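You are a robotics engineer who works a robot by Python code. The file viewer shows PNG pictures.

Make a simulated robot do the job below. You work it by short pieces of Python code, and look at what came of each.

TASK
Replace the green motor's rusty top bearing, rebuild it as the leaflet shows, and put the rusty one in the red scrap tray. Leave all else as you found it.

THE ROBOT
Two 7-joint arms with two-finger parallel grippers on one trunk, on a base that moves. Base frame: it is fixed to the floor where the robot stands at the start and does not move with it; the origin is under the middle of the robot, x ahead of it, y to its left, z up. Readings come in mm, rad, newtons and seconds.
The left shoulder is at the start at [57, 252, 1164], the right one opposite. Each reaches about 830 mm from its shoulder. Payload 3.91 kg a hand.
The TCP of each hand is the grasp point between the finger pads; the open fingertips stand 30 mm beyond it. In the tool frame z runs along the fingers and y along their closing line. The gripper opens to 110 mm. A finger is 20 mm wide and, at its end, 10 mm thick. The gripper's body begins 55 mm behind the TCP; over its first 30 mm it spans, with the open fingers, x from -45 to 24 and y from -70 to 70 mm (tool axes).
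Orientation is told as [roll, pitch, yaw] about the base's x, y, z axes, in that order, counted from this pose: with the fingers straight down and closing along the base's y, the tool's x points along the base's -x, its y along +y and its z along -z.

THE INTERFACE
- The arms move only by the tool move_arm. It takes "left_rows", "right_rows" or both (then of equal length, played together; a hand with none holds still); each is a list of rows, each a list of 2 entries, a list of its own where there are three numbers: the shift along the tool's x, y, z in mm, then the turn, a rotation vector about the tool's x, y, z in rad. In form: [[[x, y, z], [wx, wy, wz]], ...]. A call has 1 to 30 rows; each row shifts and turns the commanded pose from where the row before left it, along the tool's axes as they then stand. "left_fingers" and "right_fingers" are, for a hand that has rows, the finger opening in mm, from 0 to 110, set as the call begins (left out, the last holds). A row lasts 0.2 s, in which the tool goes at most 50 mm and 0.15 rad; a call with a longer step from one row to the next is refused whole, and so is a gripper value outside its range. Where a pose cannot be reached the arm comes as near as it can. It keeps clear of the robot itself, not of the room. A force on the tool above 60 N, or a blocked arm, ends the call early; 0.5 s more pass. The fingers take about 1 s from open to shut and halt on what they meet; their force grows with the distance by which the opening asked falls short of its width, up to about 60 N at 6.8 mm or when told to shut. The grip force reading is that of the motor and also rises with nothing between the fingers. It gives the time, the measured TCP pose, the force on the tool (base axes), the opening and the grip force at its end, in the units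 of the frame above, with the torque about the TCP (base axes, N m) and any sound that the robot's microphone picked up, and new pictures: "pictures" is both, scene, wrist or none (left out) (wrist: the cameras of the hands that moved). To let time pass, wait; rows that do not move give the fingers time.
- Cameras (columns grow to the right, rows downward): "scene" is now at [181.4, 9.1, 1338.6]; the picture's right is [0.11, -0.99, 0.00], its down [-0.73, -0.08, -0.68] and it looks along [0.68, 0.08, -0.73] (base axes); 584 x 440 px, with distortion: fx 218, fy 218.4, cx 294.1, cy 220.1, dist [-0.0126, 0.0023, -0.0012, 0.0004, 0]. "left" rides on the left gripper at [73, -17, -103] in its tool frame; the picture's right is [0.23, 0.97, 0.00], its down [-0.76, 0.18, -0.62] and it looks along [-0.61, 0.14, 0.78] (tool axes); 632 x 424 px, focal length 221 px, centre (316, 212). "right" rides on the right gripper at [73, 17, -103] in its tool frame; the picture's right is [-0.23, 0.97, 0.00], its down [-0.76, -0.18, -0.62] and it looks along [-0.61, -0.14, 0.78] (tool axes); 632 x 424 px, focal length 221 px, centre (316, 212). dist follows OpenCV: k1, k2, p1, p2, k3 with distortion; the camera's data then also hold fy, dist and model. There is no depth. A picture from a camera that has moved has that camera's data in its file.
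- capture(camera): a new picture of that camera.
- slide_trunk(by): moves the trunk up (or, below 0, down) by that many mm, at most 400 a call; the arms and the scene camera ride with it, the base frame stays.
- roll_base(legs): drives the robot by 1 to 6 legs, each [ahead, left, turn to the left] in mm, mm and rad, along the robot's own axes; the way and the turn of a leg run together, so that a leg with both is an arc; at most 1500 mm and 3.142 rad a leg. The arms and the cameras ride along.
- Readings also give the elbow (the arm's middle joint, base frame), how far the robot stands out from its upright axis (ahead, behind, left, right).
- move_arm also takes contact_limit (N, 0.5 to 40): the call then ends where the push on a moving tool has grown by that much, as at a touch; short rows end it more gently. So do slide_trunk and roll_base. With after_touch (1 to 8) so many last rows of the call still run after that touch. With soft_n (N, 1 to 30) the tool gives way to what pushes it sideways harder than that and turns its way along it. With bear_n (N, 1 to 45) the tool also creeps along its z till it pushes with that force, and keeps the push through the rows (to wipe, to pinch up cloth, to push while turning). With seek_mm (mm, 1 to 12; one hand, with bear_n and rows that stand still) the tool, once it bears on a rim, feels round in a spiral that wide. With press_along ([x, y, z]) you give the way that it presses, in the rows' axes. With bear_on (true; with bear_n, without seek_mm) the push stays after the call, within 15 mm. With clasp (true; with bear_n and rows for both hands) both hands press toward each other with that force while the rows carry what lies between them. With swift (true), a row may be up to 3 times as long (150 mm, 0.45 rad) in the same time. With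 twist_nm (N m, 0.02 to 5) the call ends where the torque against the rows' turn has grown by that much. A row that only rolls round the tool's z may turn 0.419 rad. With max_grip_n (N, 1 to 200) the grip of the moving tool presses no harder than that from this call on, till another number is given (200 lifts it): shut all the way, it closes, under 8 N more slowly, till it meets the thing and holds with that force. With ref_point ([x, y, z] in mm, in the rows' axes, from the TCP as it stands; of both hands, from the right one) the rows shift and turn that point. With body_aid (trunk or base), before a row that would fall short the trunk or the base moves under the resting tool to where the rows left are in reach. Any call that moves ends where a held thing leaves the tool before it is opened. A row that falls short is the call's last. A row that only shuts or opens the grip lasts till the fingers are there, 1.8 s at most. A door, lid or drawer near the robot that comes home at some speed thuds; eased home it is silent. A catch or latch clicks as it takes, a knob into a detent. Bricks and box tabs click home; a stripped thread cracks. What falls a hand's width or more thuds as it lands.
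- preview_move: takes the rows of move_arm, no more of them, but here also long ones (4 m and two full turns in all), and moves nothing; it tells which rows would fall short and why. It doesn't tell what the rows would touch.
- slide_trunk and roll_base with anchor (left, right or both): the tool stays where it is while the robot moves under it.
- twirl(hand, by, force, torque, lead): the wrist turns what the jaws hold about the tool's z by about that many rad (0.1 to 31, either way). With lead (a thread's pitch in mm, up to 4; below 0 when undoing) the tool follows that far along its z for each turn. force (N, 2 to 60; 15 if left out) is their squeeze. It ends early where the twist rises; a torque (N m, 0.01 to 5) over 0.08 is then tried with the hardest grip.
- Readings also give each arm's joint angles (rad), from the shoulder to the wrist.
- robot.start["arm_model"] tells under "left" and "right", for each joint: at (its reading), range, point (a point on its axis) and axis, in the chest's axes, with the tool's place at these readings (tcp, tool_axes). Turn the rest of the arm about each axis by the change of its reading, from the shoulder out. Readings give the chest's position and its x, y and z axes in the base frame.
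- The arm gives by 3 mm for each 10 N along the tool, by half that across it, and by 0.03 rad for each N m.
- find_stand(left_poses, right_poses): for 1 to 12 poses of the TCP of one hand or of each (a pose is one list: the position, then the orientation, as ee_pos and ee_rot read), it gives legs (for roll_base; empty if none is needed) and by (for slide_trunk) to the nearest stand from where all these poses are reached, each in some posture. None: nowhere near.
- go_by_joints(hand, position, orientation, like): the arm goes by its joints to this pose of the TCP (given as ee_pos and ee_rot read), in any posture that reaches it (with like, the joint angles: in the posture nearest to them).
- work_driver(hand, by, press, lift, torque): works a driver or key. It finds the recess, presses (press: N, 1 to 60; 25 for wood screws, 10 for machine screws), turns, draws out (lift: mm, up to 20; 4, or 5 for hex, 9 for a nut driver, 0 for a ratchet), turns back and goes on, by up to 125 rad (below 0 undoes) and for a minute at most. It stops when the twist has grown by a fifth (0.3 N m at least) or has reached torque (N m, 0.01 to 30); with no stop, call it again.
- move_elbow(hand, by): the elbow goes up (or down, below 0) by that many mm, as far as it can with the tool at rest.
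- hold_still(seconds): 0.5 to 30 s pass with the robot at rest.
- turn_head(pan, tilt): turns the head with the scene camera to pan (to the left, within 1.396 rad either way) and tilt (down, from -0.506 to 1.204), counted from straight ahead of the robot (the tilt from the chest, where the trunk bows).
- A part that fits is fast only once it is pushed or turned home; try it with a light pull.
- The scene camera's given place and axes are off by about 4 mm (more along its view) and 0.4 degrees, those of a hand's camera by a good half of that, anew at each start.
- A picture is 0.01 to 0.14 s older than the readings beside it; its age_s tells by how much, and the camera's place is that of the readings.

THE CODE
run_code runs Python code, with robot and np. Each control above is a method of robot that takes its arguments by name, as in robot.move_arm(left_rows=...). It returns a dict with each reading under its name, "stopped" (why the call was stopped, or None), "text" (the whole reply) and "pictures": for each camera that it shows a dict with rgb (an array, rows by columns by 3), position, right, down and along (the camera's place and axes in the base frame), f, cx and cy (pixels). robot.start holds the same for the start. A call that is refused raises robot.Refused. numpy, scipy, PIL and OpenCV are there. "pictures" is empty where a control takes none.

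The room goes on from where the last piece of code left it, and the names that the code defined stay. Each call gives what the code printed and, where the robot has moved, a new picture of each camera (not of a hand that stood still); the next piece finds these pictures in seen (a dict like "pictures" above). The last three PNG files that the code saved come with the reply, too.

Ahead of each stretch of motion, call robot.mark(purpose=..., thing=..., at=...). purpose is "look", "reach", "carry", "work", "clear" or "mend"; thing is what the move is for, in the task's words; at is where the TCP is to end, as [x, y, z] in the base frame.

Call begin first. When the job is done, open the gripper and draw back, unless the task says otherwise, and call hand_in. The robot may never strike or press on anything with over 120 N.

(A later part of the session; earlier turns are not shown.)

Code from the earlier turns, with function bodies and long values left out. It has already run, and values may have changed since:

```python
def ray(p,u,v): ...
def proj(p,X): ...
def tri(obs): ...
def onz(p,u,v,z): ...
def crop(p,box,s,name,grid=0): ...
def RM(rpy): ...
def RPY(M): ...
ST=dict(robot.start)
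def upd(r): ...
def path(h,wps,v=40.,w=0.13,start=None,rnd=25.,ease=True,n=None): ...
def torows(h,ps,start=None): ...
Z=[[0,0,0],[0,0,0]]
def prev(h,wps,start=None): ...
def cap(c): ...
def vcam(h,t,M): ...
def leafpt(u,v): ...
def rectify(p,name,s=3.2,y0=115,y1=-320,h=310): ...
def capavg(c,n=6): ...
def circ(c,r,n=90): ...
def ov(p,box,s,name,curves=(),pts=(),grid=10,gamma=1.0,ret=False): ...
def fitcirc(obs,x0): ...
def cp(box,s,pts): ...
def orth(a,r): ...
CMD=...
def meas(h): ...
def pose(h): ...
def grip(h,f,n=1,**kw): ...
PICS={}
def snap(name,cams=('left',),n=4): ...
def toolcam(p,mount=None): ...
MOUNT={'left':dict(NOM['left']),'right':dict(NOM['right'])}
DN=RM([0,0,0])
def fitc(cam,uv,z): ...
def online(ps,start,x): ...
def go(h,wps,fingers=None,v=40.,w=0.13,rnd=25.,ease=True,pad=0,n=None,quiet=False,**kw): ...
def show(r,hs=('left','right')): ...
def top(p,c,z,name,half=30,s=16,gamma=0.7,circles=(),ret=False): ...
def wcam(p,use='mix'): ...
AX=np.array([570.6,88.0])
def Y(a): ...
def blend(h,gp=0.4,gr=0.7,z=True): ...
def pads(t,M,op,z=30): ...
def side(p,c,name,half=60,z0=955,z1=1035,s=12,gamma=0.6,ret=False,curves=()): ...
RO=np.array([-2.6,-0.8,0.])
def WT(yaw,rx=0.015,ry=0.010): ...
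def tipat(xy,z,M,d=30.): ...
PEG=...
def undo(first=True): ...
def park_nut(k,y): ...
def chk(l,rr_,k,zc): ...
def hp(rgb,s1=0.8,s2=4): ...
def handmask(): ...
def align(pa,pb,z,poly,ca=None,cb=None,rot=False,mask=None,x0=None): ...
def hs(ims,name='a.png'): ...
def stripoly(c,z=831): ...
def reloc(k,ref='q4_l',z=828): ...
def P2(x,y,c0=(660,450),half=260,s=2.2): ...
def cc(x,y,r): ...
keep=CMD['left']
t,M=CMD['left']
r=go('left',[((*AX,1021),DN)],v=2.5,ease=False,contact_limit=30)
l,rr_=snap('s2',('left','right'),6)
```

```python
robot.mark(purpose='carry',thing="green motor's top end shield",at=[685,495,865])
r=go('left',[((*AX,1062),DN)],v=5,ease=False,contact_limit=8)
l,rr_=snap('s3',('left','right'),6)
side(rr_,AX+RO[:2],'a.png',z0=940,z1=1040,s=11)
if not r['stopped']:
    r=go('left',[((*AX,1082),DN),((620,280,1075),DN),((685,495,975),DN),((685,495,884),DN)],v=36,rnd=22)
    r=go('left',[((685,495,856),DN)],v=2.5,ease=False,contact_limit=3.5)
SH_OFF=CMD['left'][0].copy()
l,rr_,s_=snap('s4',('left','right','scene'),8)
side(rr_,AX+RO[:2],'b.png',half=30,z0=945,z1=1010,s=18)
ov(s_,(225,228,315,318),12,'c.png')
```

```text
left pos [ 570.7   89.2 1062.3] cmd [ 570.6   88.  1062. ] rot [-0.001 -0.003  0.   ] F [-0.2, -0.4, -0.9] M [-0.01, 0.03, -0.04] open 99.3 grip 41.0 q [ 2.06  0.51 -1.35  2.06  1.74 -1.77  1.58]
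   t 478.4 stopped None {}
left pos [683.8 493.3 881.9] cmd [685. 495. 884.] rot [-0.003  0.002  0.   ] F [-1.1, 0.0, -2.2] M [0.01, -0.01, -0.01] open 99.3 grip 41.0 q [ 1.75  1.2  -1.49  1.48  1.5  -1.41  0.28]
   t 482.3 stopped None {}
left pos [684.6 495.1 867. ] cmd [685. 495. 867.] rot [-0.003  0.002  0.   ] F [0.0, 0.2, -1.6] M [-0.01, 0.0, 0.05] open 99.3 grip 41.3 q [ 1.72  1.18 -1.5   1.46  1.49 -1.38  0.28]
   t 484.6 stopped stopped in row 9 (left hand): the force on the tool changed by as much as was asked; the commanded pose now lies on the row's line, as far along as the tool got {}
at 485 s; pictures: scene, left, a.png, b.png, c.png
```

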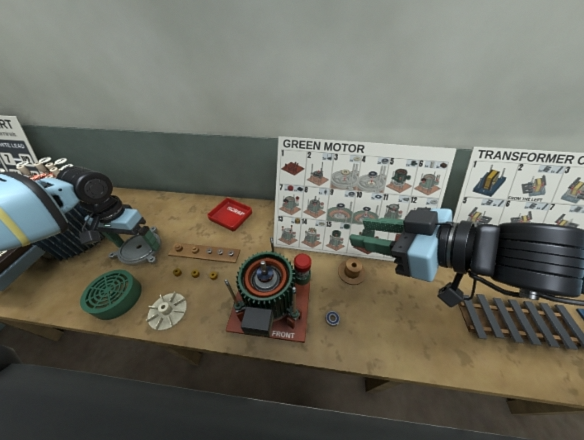

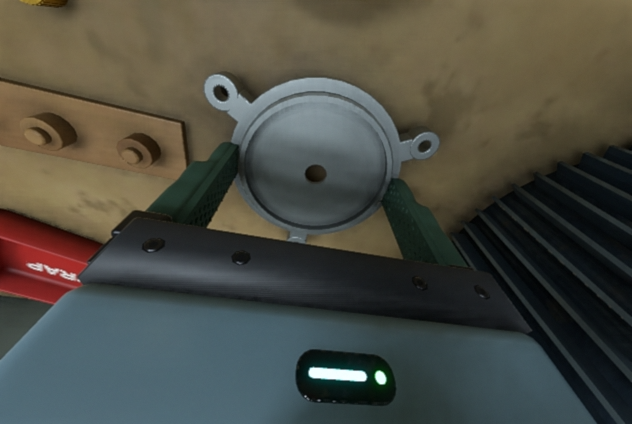

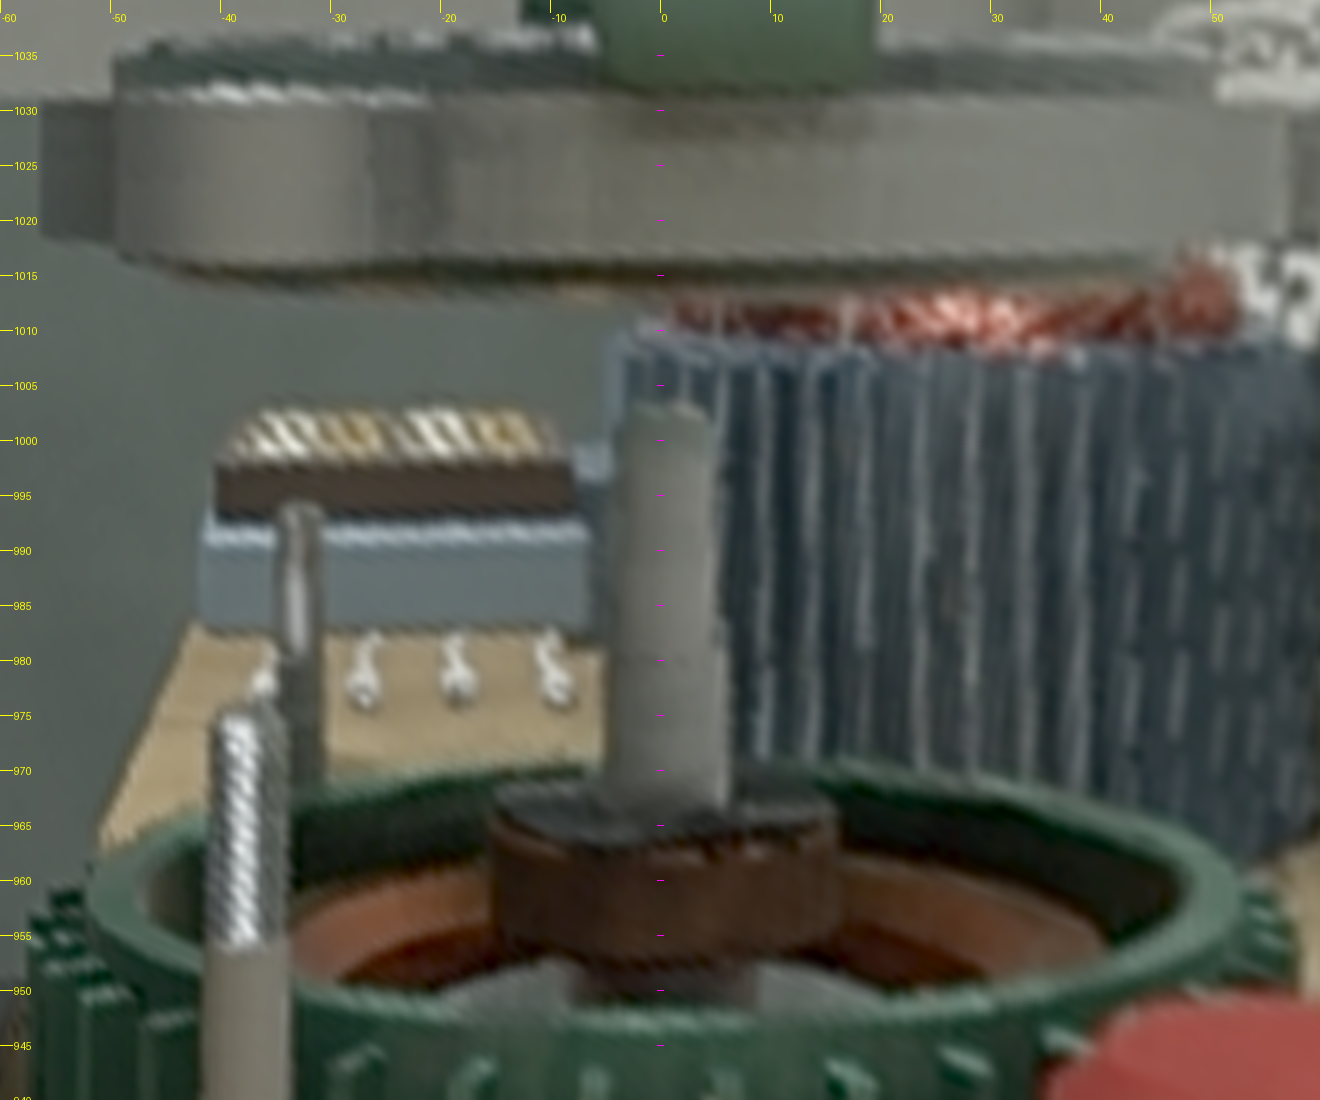

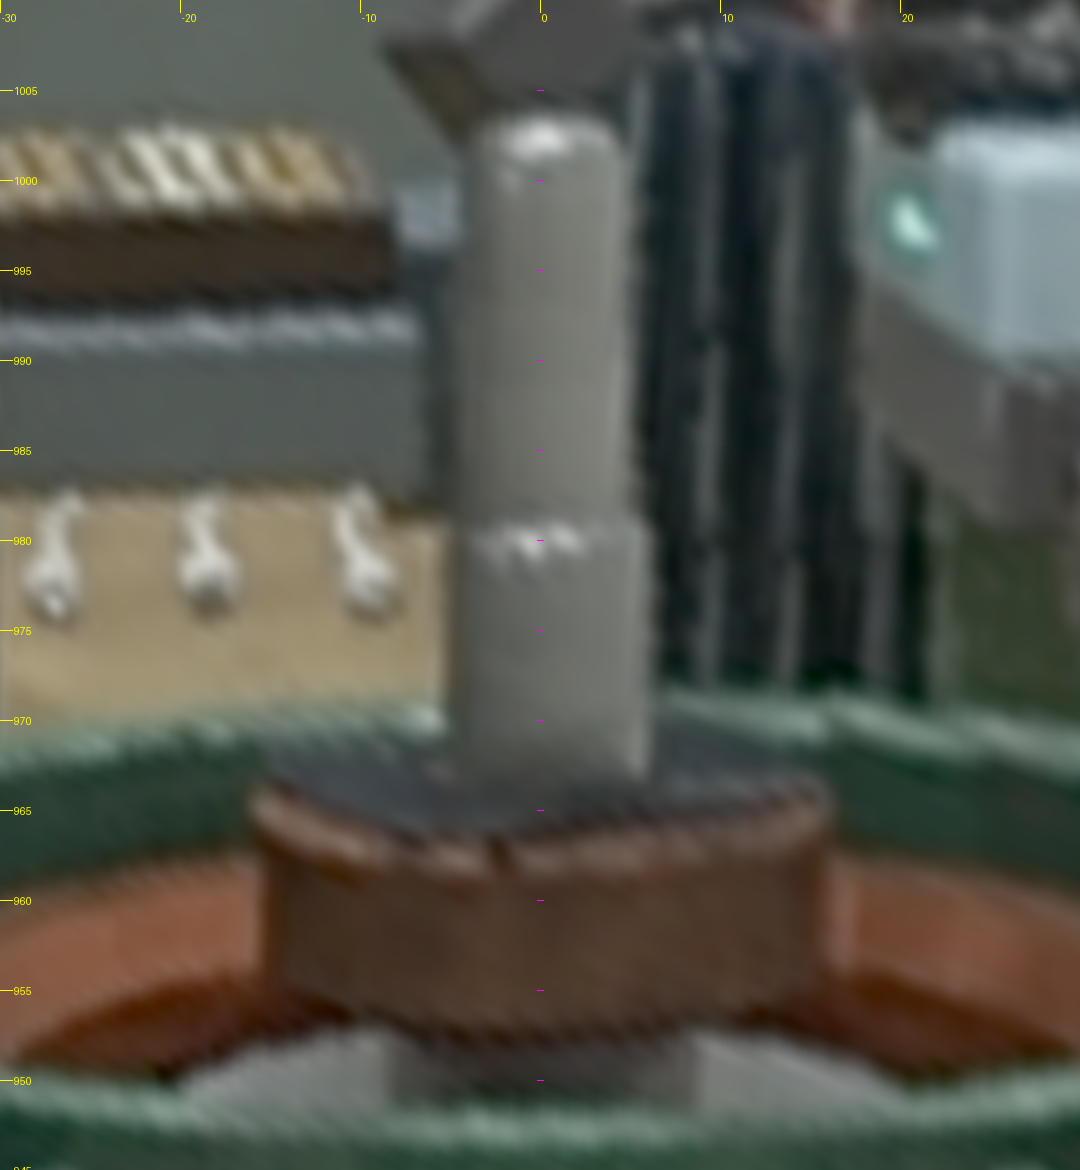

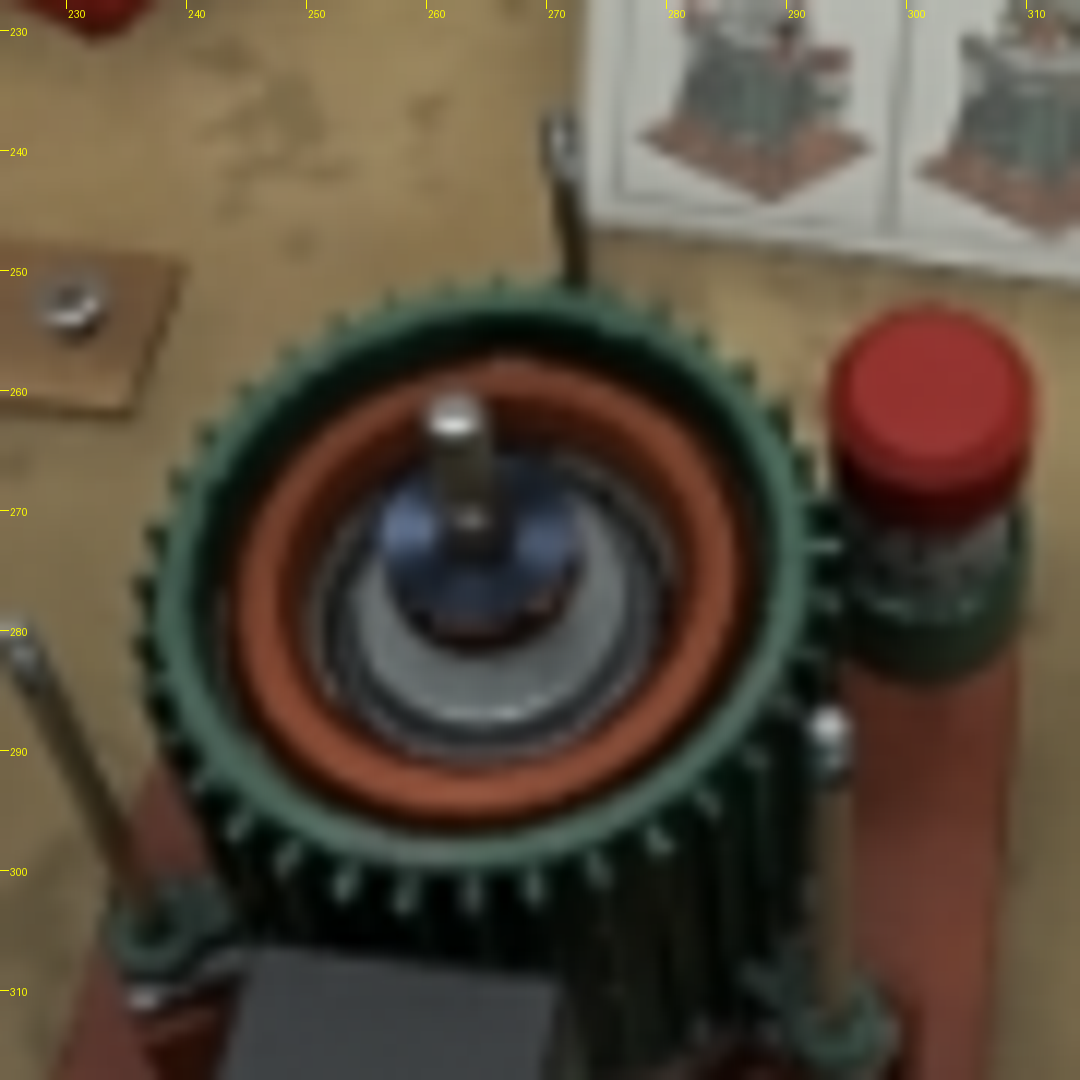

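```python
robot.mark(purpose='clear',thing="green motor's top end shield",at=[685,495,900])
r=go('left',[(CMD['left'][0]+[0,0,-0.7],None)],v=1,ease=False,quiet=True)
r=grip('left',108)
t=CMD['left'][0].copy();SH_OFF=t.copy()
r=go('left',[(t+[0,0,18],None)],v=9,ease=False,quiet=True)
l=snap('s5',n=4)
robot.mark(purpose='reach',thing="wave washer on the top bearing",at=[570.6,88,996])
M=WT(1.0,0.008,0)
r=go('left',[((680,485,975),None),((610,260,1075),Y(0.5)),(tipat(AX,1040,M),M),(tipat(AX,1010,M),M)],v=42,rnd=22,fingers=36)
blend('left',0.4,0.3)
r=go('left',[(tipat(AX,971.5,M),M)],v=10,fingers=31.4)
l,rr_=snap('v0',('left','right'),8)
def chk2(l,rr_,zc,z0=950,z1=990,rad=16):
    t,M=CMD['left']
    a=side(rr_,AX+RO[:2]+[0.3,0],None,half=28,z0=z0,z1=z1,s=17,ret=True,curves=pads(t+RO,M,ST['left_opening'])+[circ((*(AX+RO[:2]+[0.3,0]),966),16,50)])
    b=ov(toolcam(l),(280,135,350,215),(z1-z0)*17/80,None,gamma=0.6,ret=True,curves=[circ((0,0,zc),rad,50)])
    hs([a,b])
chk2(l,rr_,35.5)
```

```text
left pos [684.8 495.2 866.7] cmd [685.  495.  866.3] rot [-0.001  0.     0.   ] F [0.4, -0.2, 2.7] M [0.0, 0.03, 0.04] open 108.5 grip 0.1 q [ 1.72  1.18 -1.49  1.46  1.48 -1.38  0.28]
   t 485.4 stopped None {'left_mean force': [-0.22, 0.03, 0.74], 'right_mean force': [0.25, -0.17, -0.01]}
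left pos [ 570.6   88.3 1041.4] cmd [ 570.4   88.1 1040. ] rot [-0.006  0.     1.001] F [0.3, 0.2, 0.1] M [0.0, -0.03, -0.02] open 35.6 grip 0.1 q [ 2.08  0.52 -1.43  2.08  1.72 -1.69  2.58]
   t 489.6 stopped None {}
left pos [ 571.7   87.9 1001.9] cmd [ 570.4   88.1 1001.5] rot [-0.006  0.     1.001] F [0.2, -0.4, -0.5] M [0.05, 0.0, 0.02] open 31.6 grip 0.0 q [ 2.01  0.53 -1.48  2.1   1.63 -1.65  2.57]
   t 491.0 stopped None {}
at 491 s; pictures: scene, left, a.png
```

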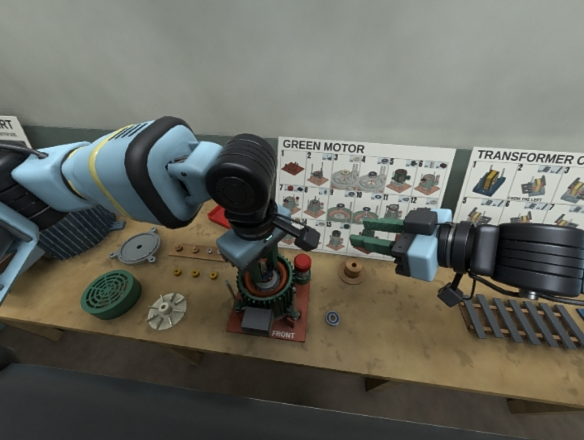

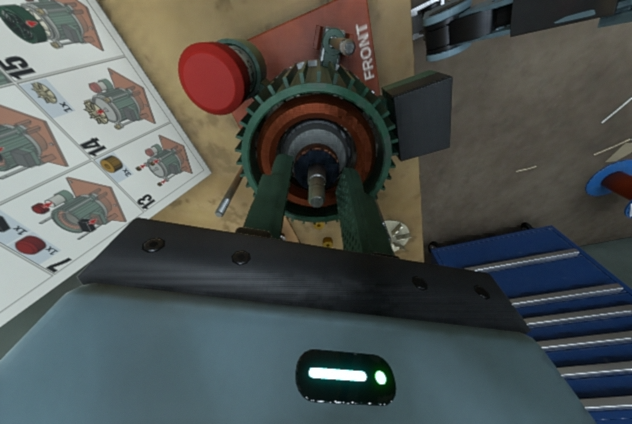

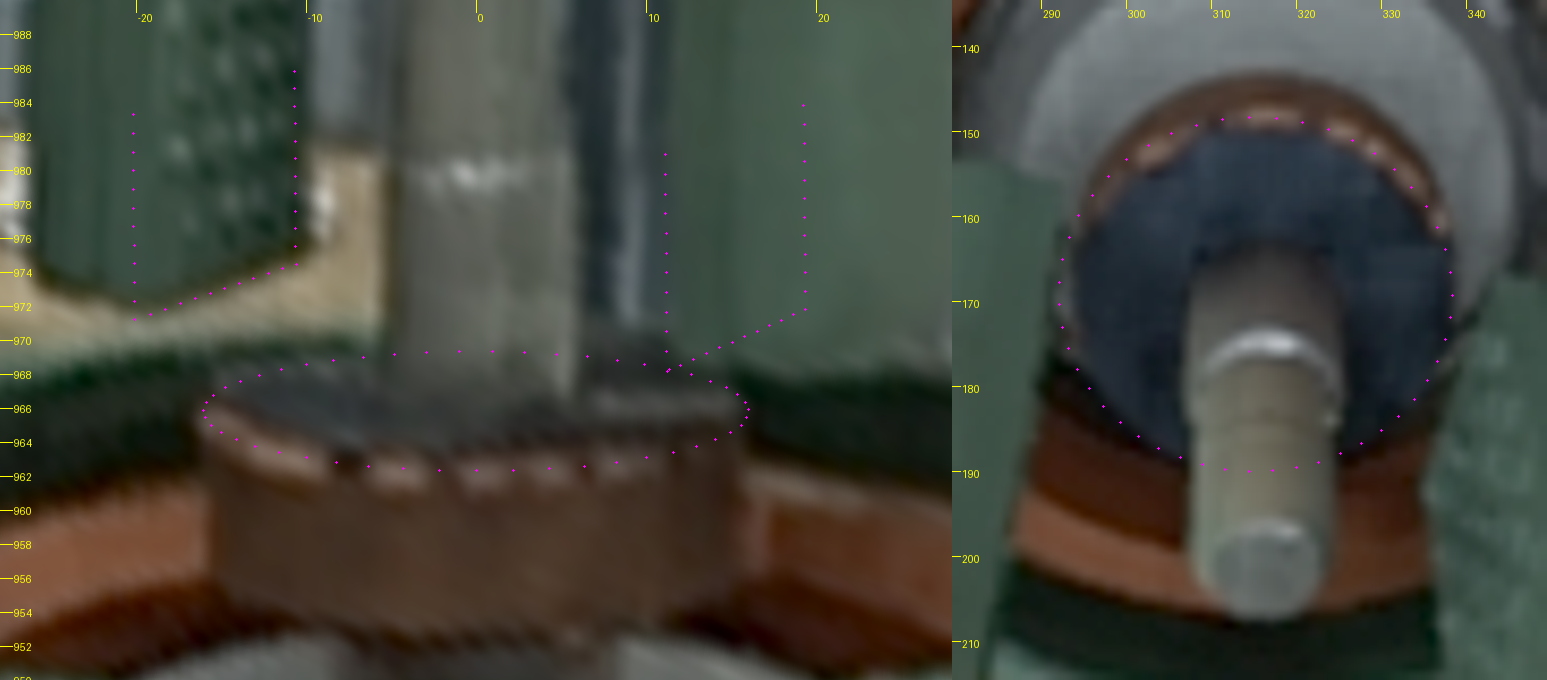

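```python
tc=toolcam(l);M=l['meas'][1];t=np.array([570.4,88.1,1001.6])
cl=dict(position=t+M@MOUNT['left']['position'],right=M@tc['right'],down=M@tc['down'],along=M@tc['along'],f=221.4,cx=316,cy=212,rgb=l['rgb'])
tcc=dict(tc)
im=top(tc,(0,0),34.3,None,half=22,s=26,gamma=0.45,circles=(15,16),ret=True);im.save('a.png')
```

```text
at 491 s; pictures: a.png
```

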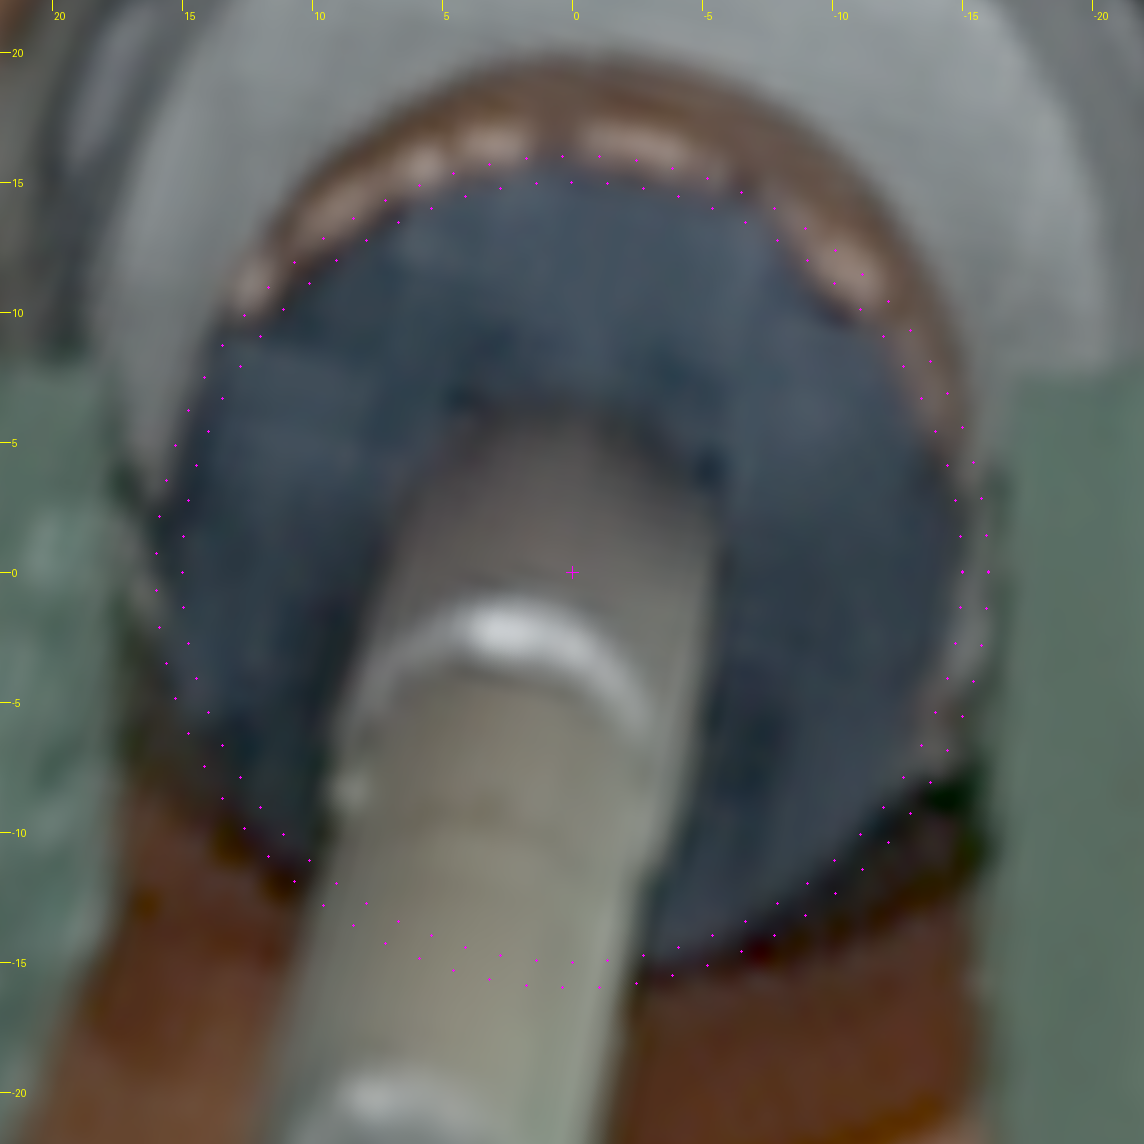

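```python
t,M=CMD['left'];t=t+M@[0,0.55,0]
r=go('left',[(t+[0,0,-3.2],None)],v=1.2,ease=False,contact_limit=2)
l,rr_=snap('v1',('left','right'),8)
a=top(toolcam(l),(0,0),31,None,half=20,s=17,gamma=0.45,circles=(15.3,),ret=True)
t,M=CMD['left']
b=side(rr_,AX+RO[:2]+[0.3,0],None,half=28,z0=950,z1=990,s=17,ret=True,curves=pads(t+RO,M,ST['left_opening'])+[circ((*(AX+RO[:2]+[0.3,0]),966),16,50)])
hs([b,a])
```

```text
left pos [572.   87.2 998.7] cmd [570.   88.4 999.1] rot [-0.006  0.     1.001] F [0.6, -0.3, 0.4] M [0.0, 0.01, 0.01] open 31.6 grip 0.0 q [ 2.01  0.53 -1.48  2.1   1.62 -1.64  2.58]
   t 492.5 stopped stopped in row 3 (left hand): the force on the tool changed by as much as was asked; the commanded pose now lies on the row's line, as far along as the tool got {}
at 493 s; pictures: scene, left, a.png
```

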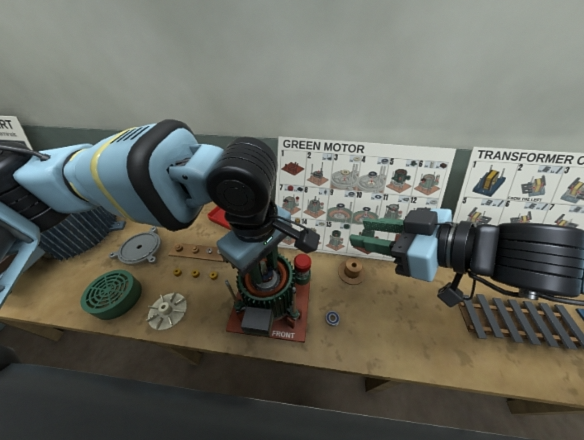

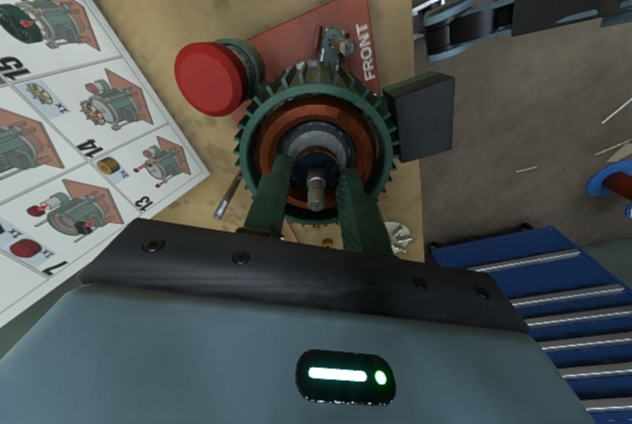

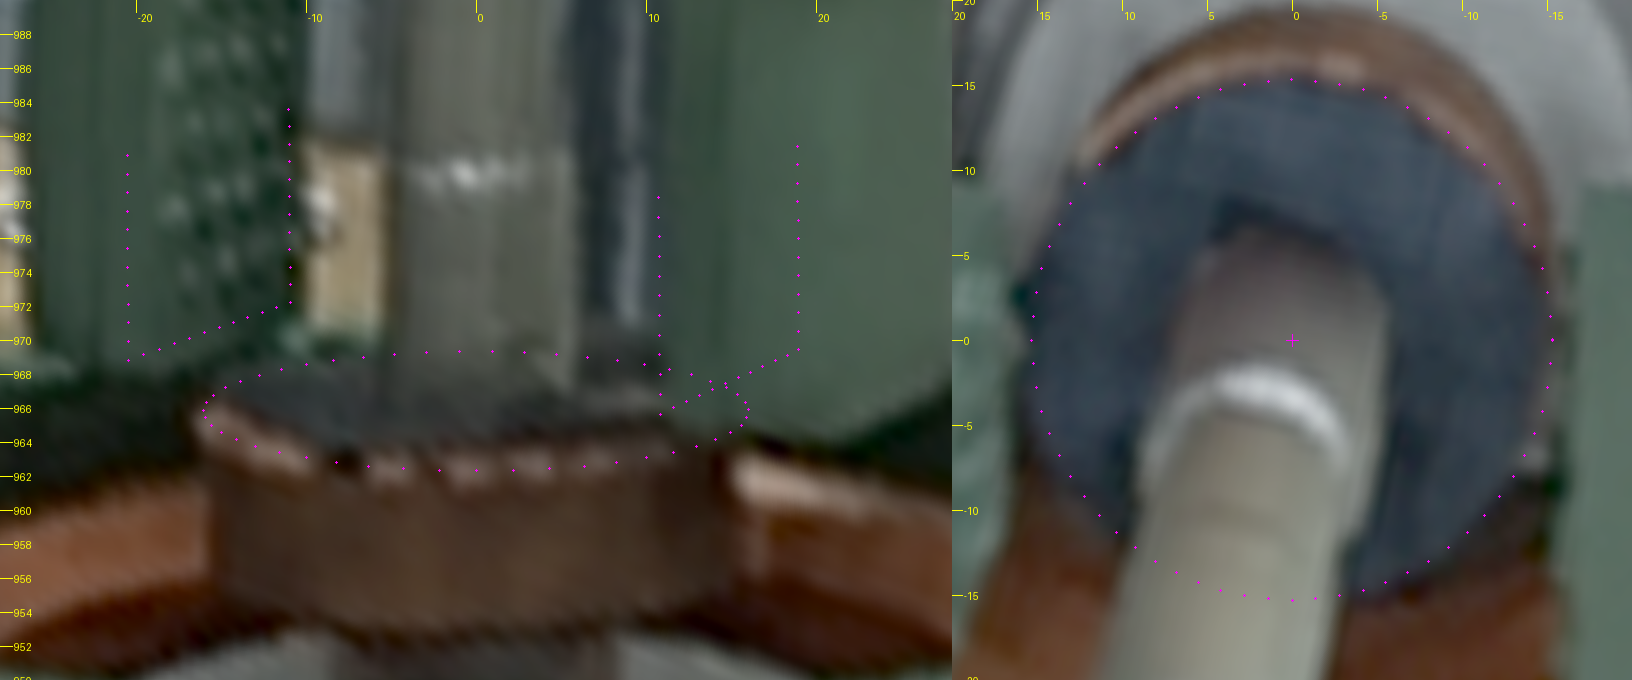

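```python
t,M=CMD['left'];t=t+M@[0,0.45,0]
r=grip('left',35.5)
r=go('left',[(t+[0,0,-1.6],None)],v=0.8,ease=False,contact_limit=2)
l,rr_=snap('v2',('left','right'),8)
def ring(c,z,r0=0,r1=60):
    return proj(c,circ((*AX,z),r1,24)[:-1]).round().astype(np.int32)
x,c=align(PICS['v1_l'],l,955,ring(wcam(PICS['v1_l'],'meas'),955));print('moved',l['meas'][0]+x-PICS['v1_l']['meas'][0])
x,c=align(PICS['v0_l'],l,955,ring(wcam(PICS['v0_l'],'meas'),955));print('moved since v0',l['meas'][0]+x-PICS['v0_l']['meas'][0])
a=top(toolcam(l),(0,0),29.4,None,half=20,s=17,gamma=0.45,circles=(15.3,),ret=True)
t,M=CMD['left']
b=side(rr_,AX+RO[:2]+[0.3,0],None,half=28,z0=950,z1=990,s=17,gamma=0.5,ret=True,curves=pads(np.array([*(AX+RO[:2]+[0.5,0]),996.4]),M,ST['left_opening'])+[circ((*(AX+RO[:2]+[0.3,0]),966),16,50)])
hs([b,a])
```

```text
left pos [572.1  87.3 998.7] cmd [570.   88.4 999.1] rot [-0.006  0.     1.001] F [0.3, 0.2, -0.1] M [0.02, -0.01, 0.03] open 35.7 grip 0.0 q [ 2.01  0.53 -1.48  2.1   1.62 -1.64  2.58]
   t 493.2 stopped None {'left_mean force': [-0.07, 0.05, 0.12], 'right_mean force': [0.09, 0.5, 0.1]}
left pos [569.4  88.9 996.9] cmd [569.7  88.6 997.5] rot [-0.006  0.     1.001] F [-0.8, 0.1, 0.0] M [-0.03, 0.03, -0.01] open 35.7 grip 0.1 q [ 2.    0.54 -1.49  2.11  1.62 -1.64  2.58]
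   t 494.0 stopped None {}
moved [-1.0327  1.0273 -1.086 ]
moved since v0 [-1.2412  1.1288 -4.7309]
at 494 s; pictures: scene, left, a.png
```

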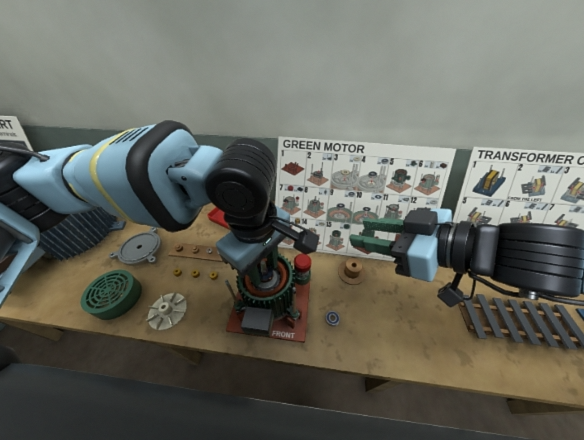

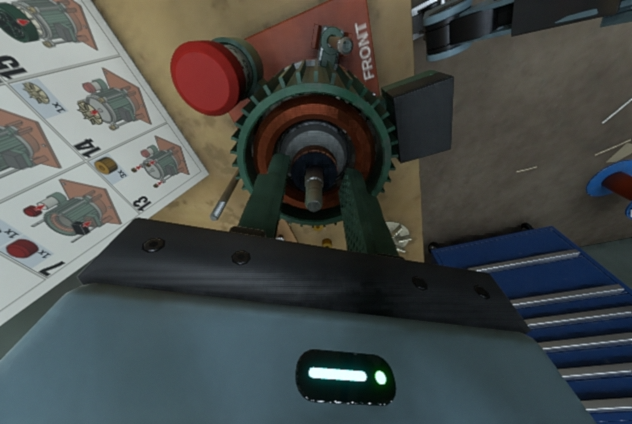

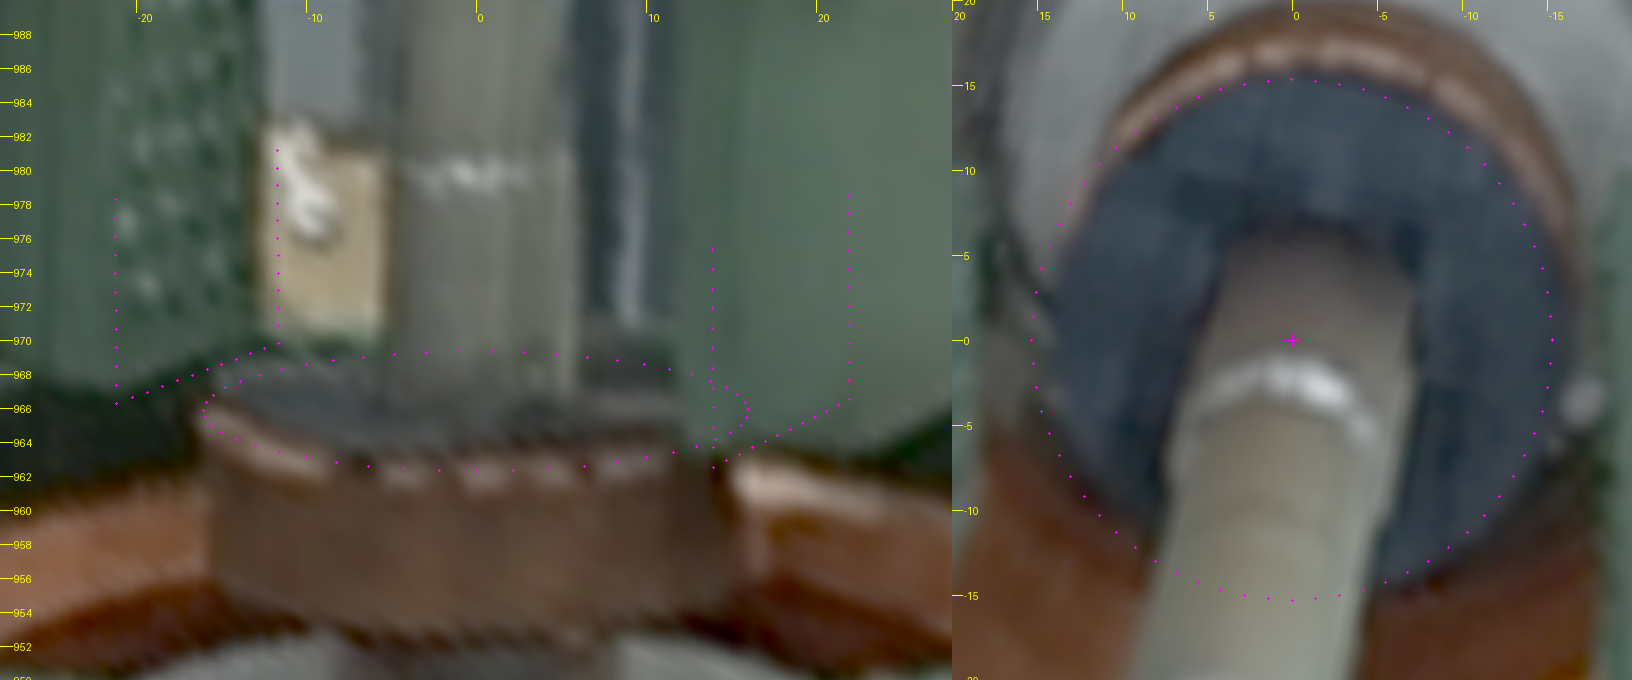

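```python
t,M=CMD['left'];t=t+M@[0,-0.7,0]
r=go('left',[(t+[0,0,-0.1],None)],v=0.8,ease=False)
r=grip('left',0,max_grip_n=7)
l,rr_=snap('v3',('left','right'),8)
x,c=align(PICS['v2_l'],l,955,ring(wcam(PICS['v2_l'],'meas'),955));print('moved',l['meas'][0]+x-PICS['v2_l']['meas'][0])
a=top(toolcam(l),(0,0),29.4,None,half=20,s=17,gamma=0.45,circles=(15.3,),ret=True)
t,M=CMD['left']
b=side(rr_,AX+RO[:2]+[0.3,0],None,half=28,z0=950,z1=990,s=17,gamma=0.5,ret=True,curves=pads(np.array([*(AX+RO[:2]+[0.0,0]),996.4]),M,ST['left_opening'])+[circ((*(AX+RO[:2]+[0.3,0]),966),16,50)])
hs([b,a])
```

```text
left pos [569.2  87.6 996.5] cmd [570.3  88.2 997.4] rot [-0.006  0.     1.001] F [0.4, 0.3, -0.5] M [-0.02, 0.01, -0.02] open 35.7 grip 0.0 q [ 2.    0.53 -1.49  2.11  1.61 -1.64  2.58]
   t 494.4 stopped None {}
left pos [569.3  87.9 996.6] cmd [570.3  88.2 997.4] rot [-0.009  0.005  1.002] F [0.0, 0.3, 0.7] M [-0.01, -0.02, -0.01] open 30.3 grip 9.5 q [ 2.    0.54 -1.48  2.11  1.61 -1.63  2.58]
   t 495.2 stopped None {'left_mean force': [-0.2, -0.24, 0.2], 'right_mean force': [0.21, -0.04, -0.04]}
moved [ 0.2786 -0.9075 -0.9403]
at 495 s; pictures: scene, left, a.png
```

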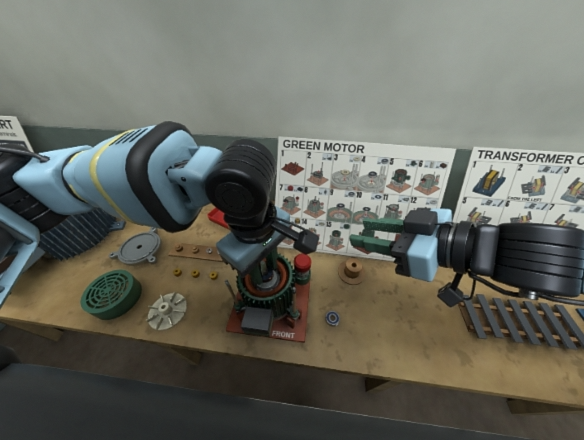

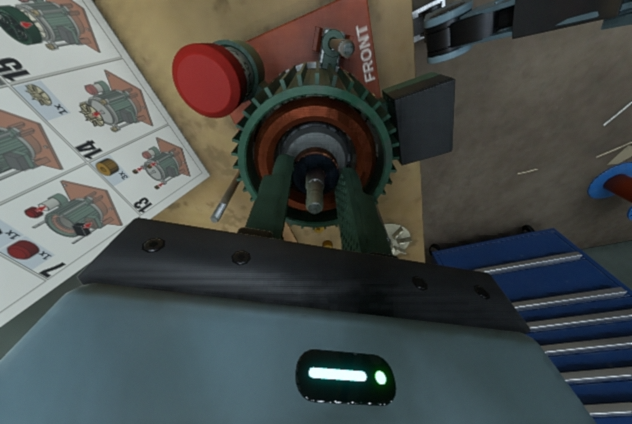

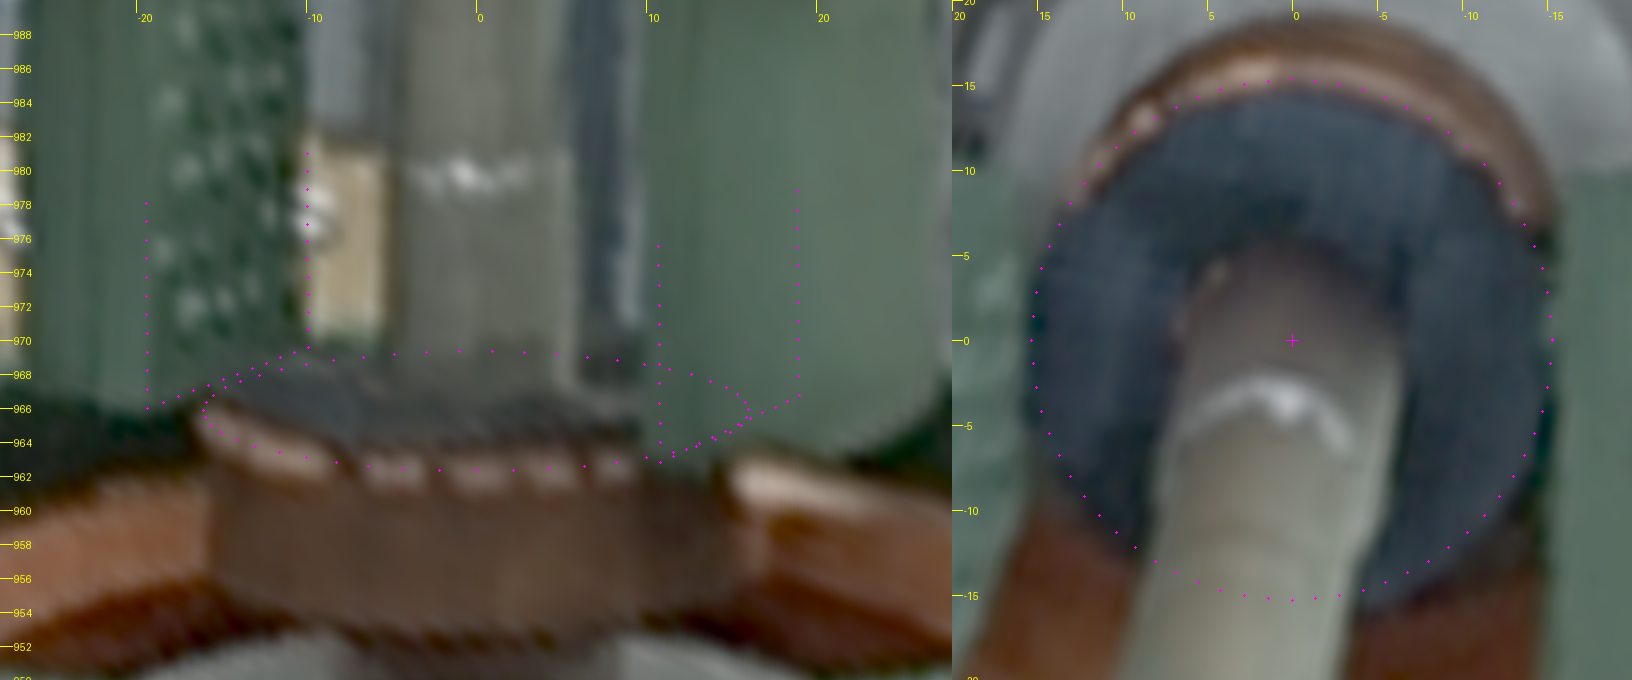

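```python
WW_ON=(CMD['left'][0].copy(),CMD['left'][1].copy())
robot.mark(purpose='carry',thing="wave washer",at=[694,331,867])
t,M=CMD['left']
r=go('left',[(t+[0,0,8],None)],v=2,ease=False,contact_limit=5)
l,rr_=snap('v4',('left','right'),8)
a=top(toolcam(l),(0,0),29.0,None,half=20,s=17,gamma=0.45,circles=(15.3,),ret=True)
b=side(rr_,AX+RO[:2]+[0.3,0],None,half=28,z0=950,z1=990,s=17,gamma=0.5,ret=True)
hs([b,a])
```

```text
left pos [ 569.4   88.  1004.6] cmd [ 570.3   88.2 1005.4] rot [-0.01   0.006  1.002] F [-0.1, -0.3, 0.3] M [0.01, -0.02, 0.0] open 30.3 grip 9.7 q [ 2.01  0.54 -1.47  2.11  1.63 -1.64  2.58]
   t 496.4 stopped None {}
at 496 s; pictures: scene, left, a.png
```

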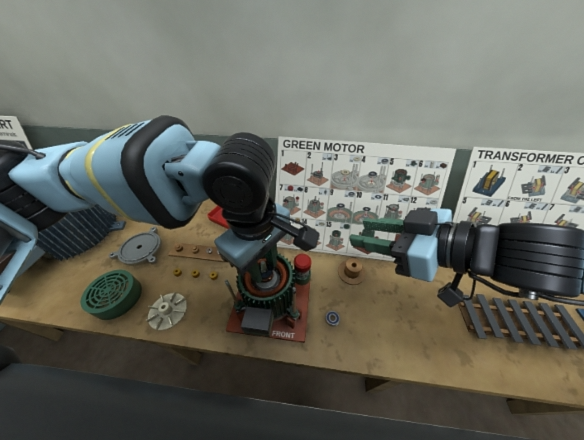

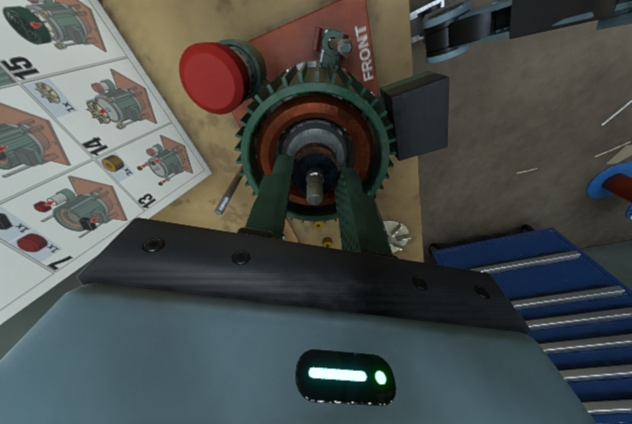

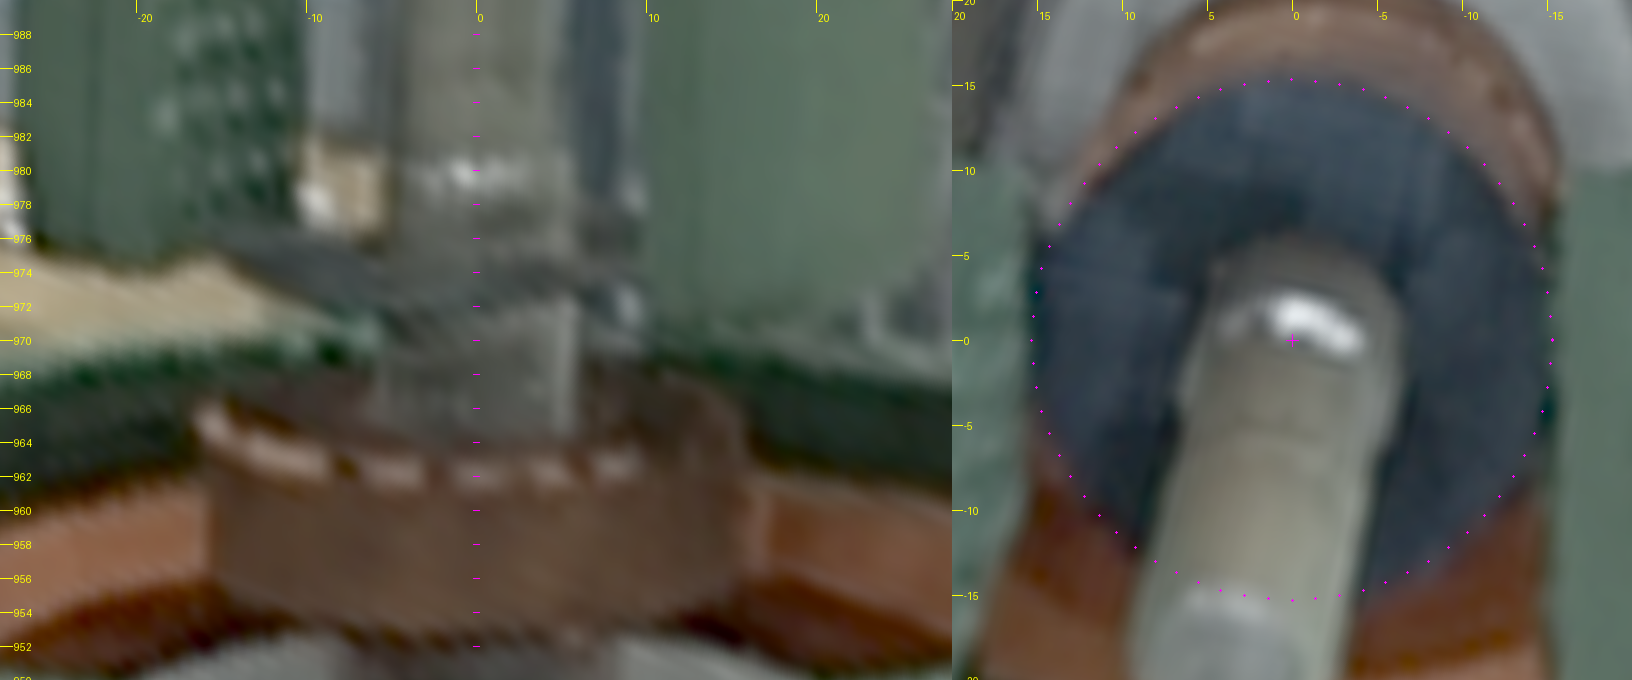

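```python
PEG[4]=np.array([694.5,332.2])
t,M=CMD['left']
r=go('left',[(t+[0,0,37],None)],v=3.5,ease=False,contact_limit=5)
if not r['stopped']:
    r=go('left',[(t+[0,0,60],None),((640,250,1045),Y(0.3)),((*PEG[4],960),DN),(tipat(PEG[4],862,DN),None)],v=36,rnd=22)
    l0=snap('v5',n=6)
    blend('left',0.4,0.3)
    r=go('left',[(tipat(PEG[4],846,DN),DN)],v=6)
l=snap('v6',n=6)
a=top(toolcam(l0),(0,0),50,None,half=28,s=13,gamma=0.6,circles=(5.3,11),ret=True)
b=top(toolcam(l),(0,0),29,None,half=28,s=13,gamma=0.6,circles=(6.5,15.3),ret=True)
hs([a,b])
```

```text
left pos [ 571.8   89.4 1041.2] cmd [ 570.3   88.2 1042.4] rot [-0.01   0.007  1.   ] F [0.1, -0.8, 0.5] M [-0.02, -0.01, 0.02] open 30.3 grip 9.6 q [ 2.07  0.53 -1.41  2.09  1.72 -1.7   2.57]
   t 499.0 stopped None {}
left pos [693.4 333.5 890.4] cmd [694.5 332.2 892. ] rot [-0.006 -0.004  0.002] F [-0.2, 0.1, 0.6] M [0.03, -0.02, -0.02] open 30.3 grip 9.8 q [ 1.74  0.98 -1.45  1.7   1.42 -1.48  0.72]
   t 502.2 stopped None {}
left pos [693.8 331.5 875.7] cmd [694.5 332.2 876. ] rot [-0.006 -0.004  0.004] F [-0.3, -0.4, -0.7] M [0.02, -0.02, 0.02] open 30.3 grip 8.8 q [ 1.74  0.98 -1.49  1.69  1.41 -1.44  0.72]
   t 503.7 stopped None {}
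at 504 s; pictures: scene, left, a.png
```

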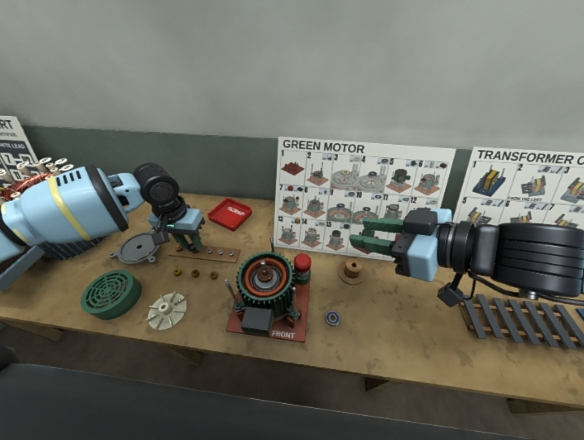

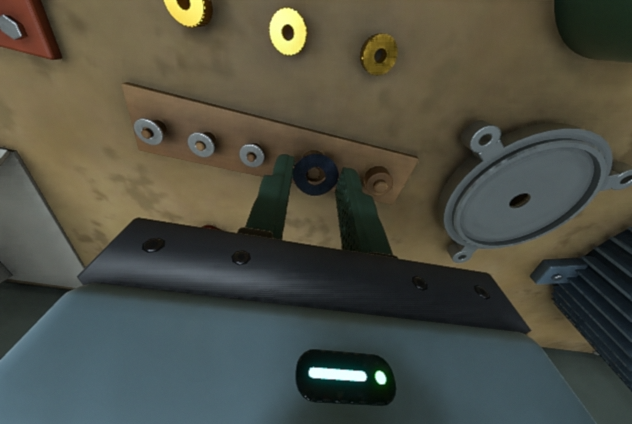

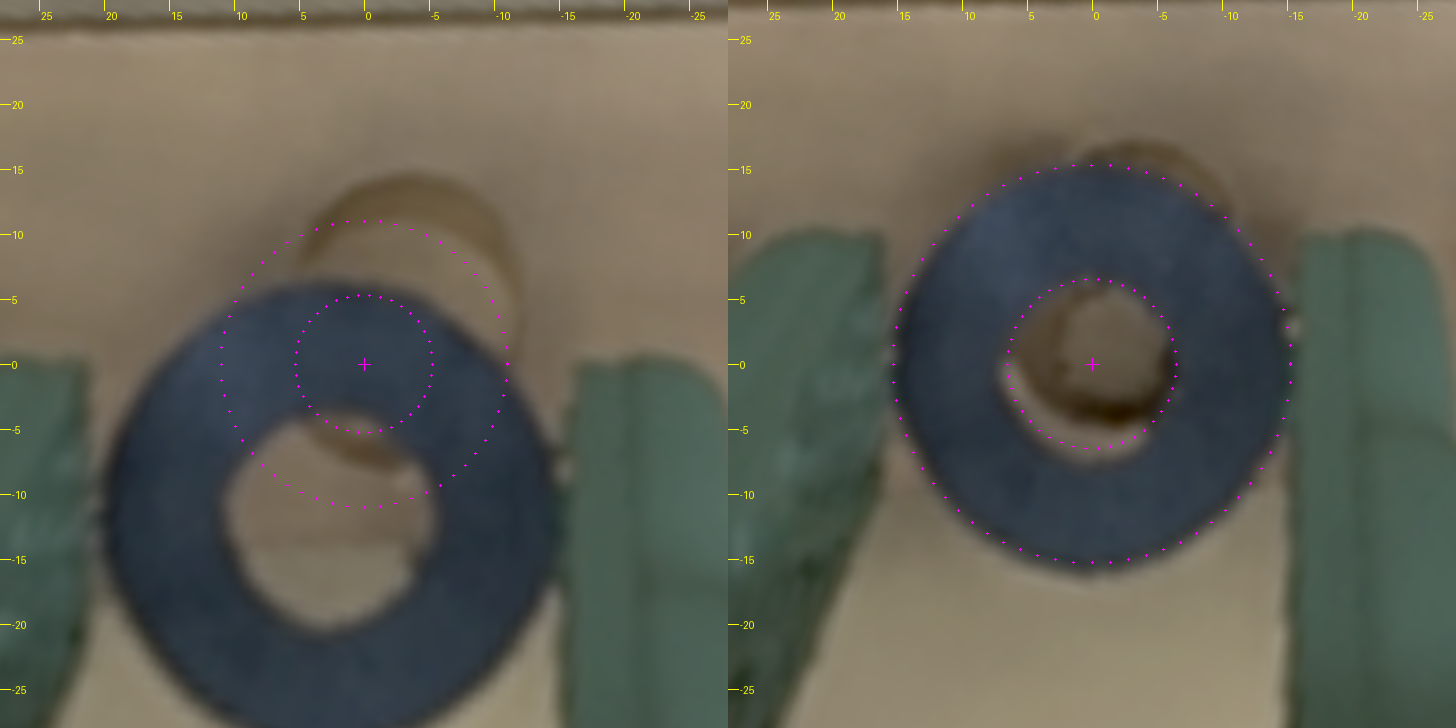

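```python
ov(l,(130,110,410,210),5.5,'a.png',gamma=0.7)
```

```text
at 504 s; pictures: a.png
```

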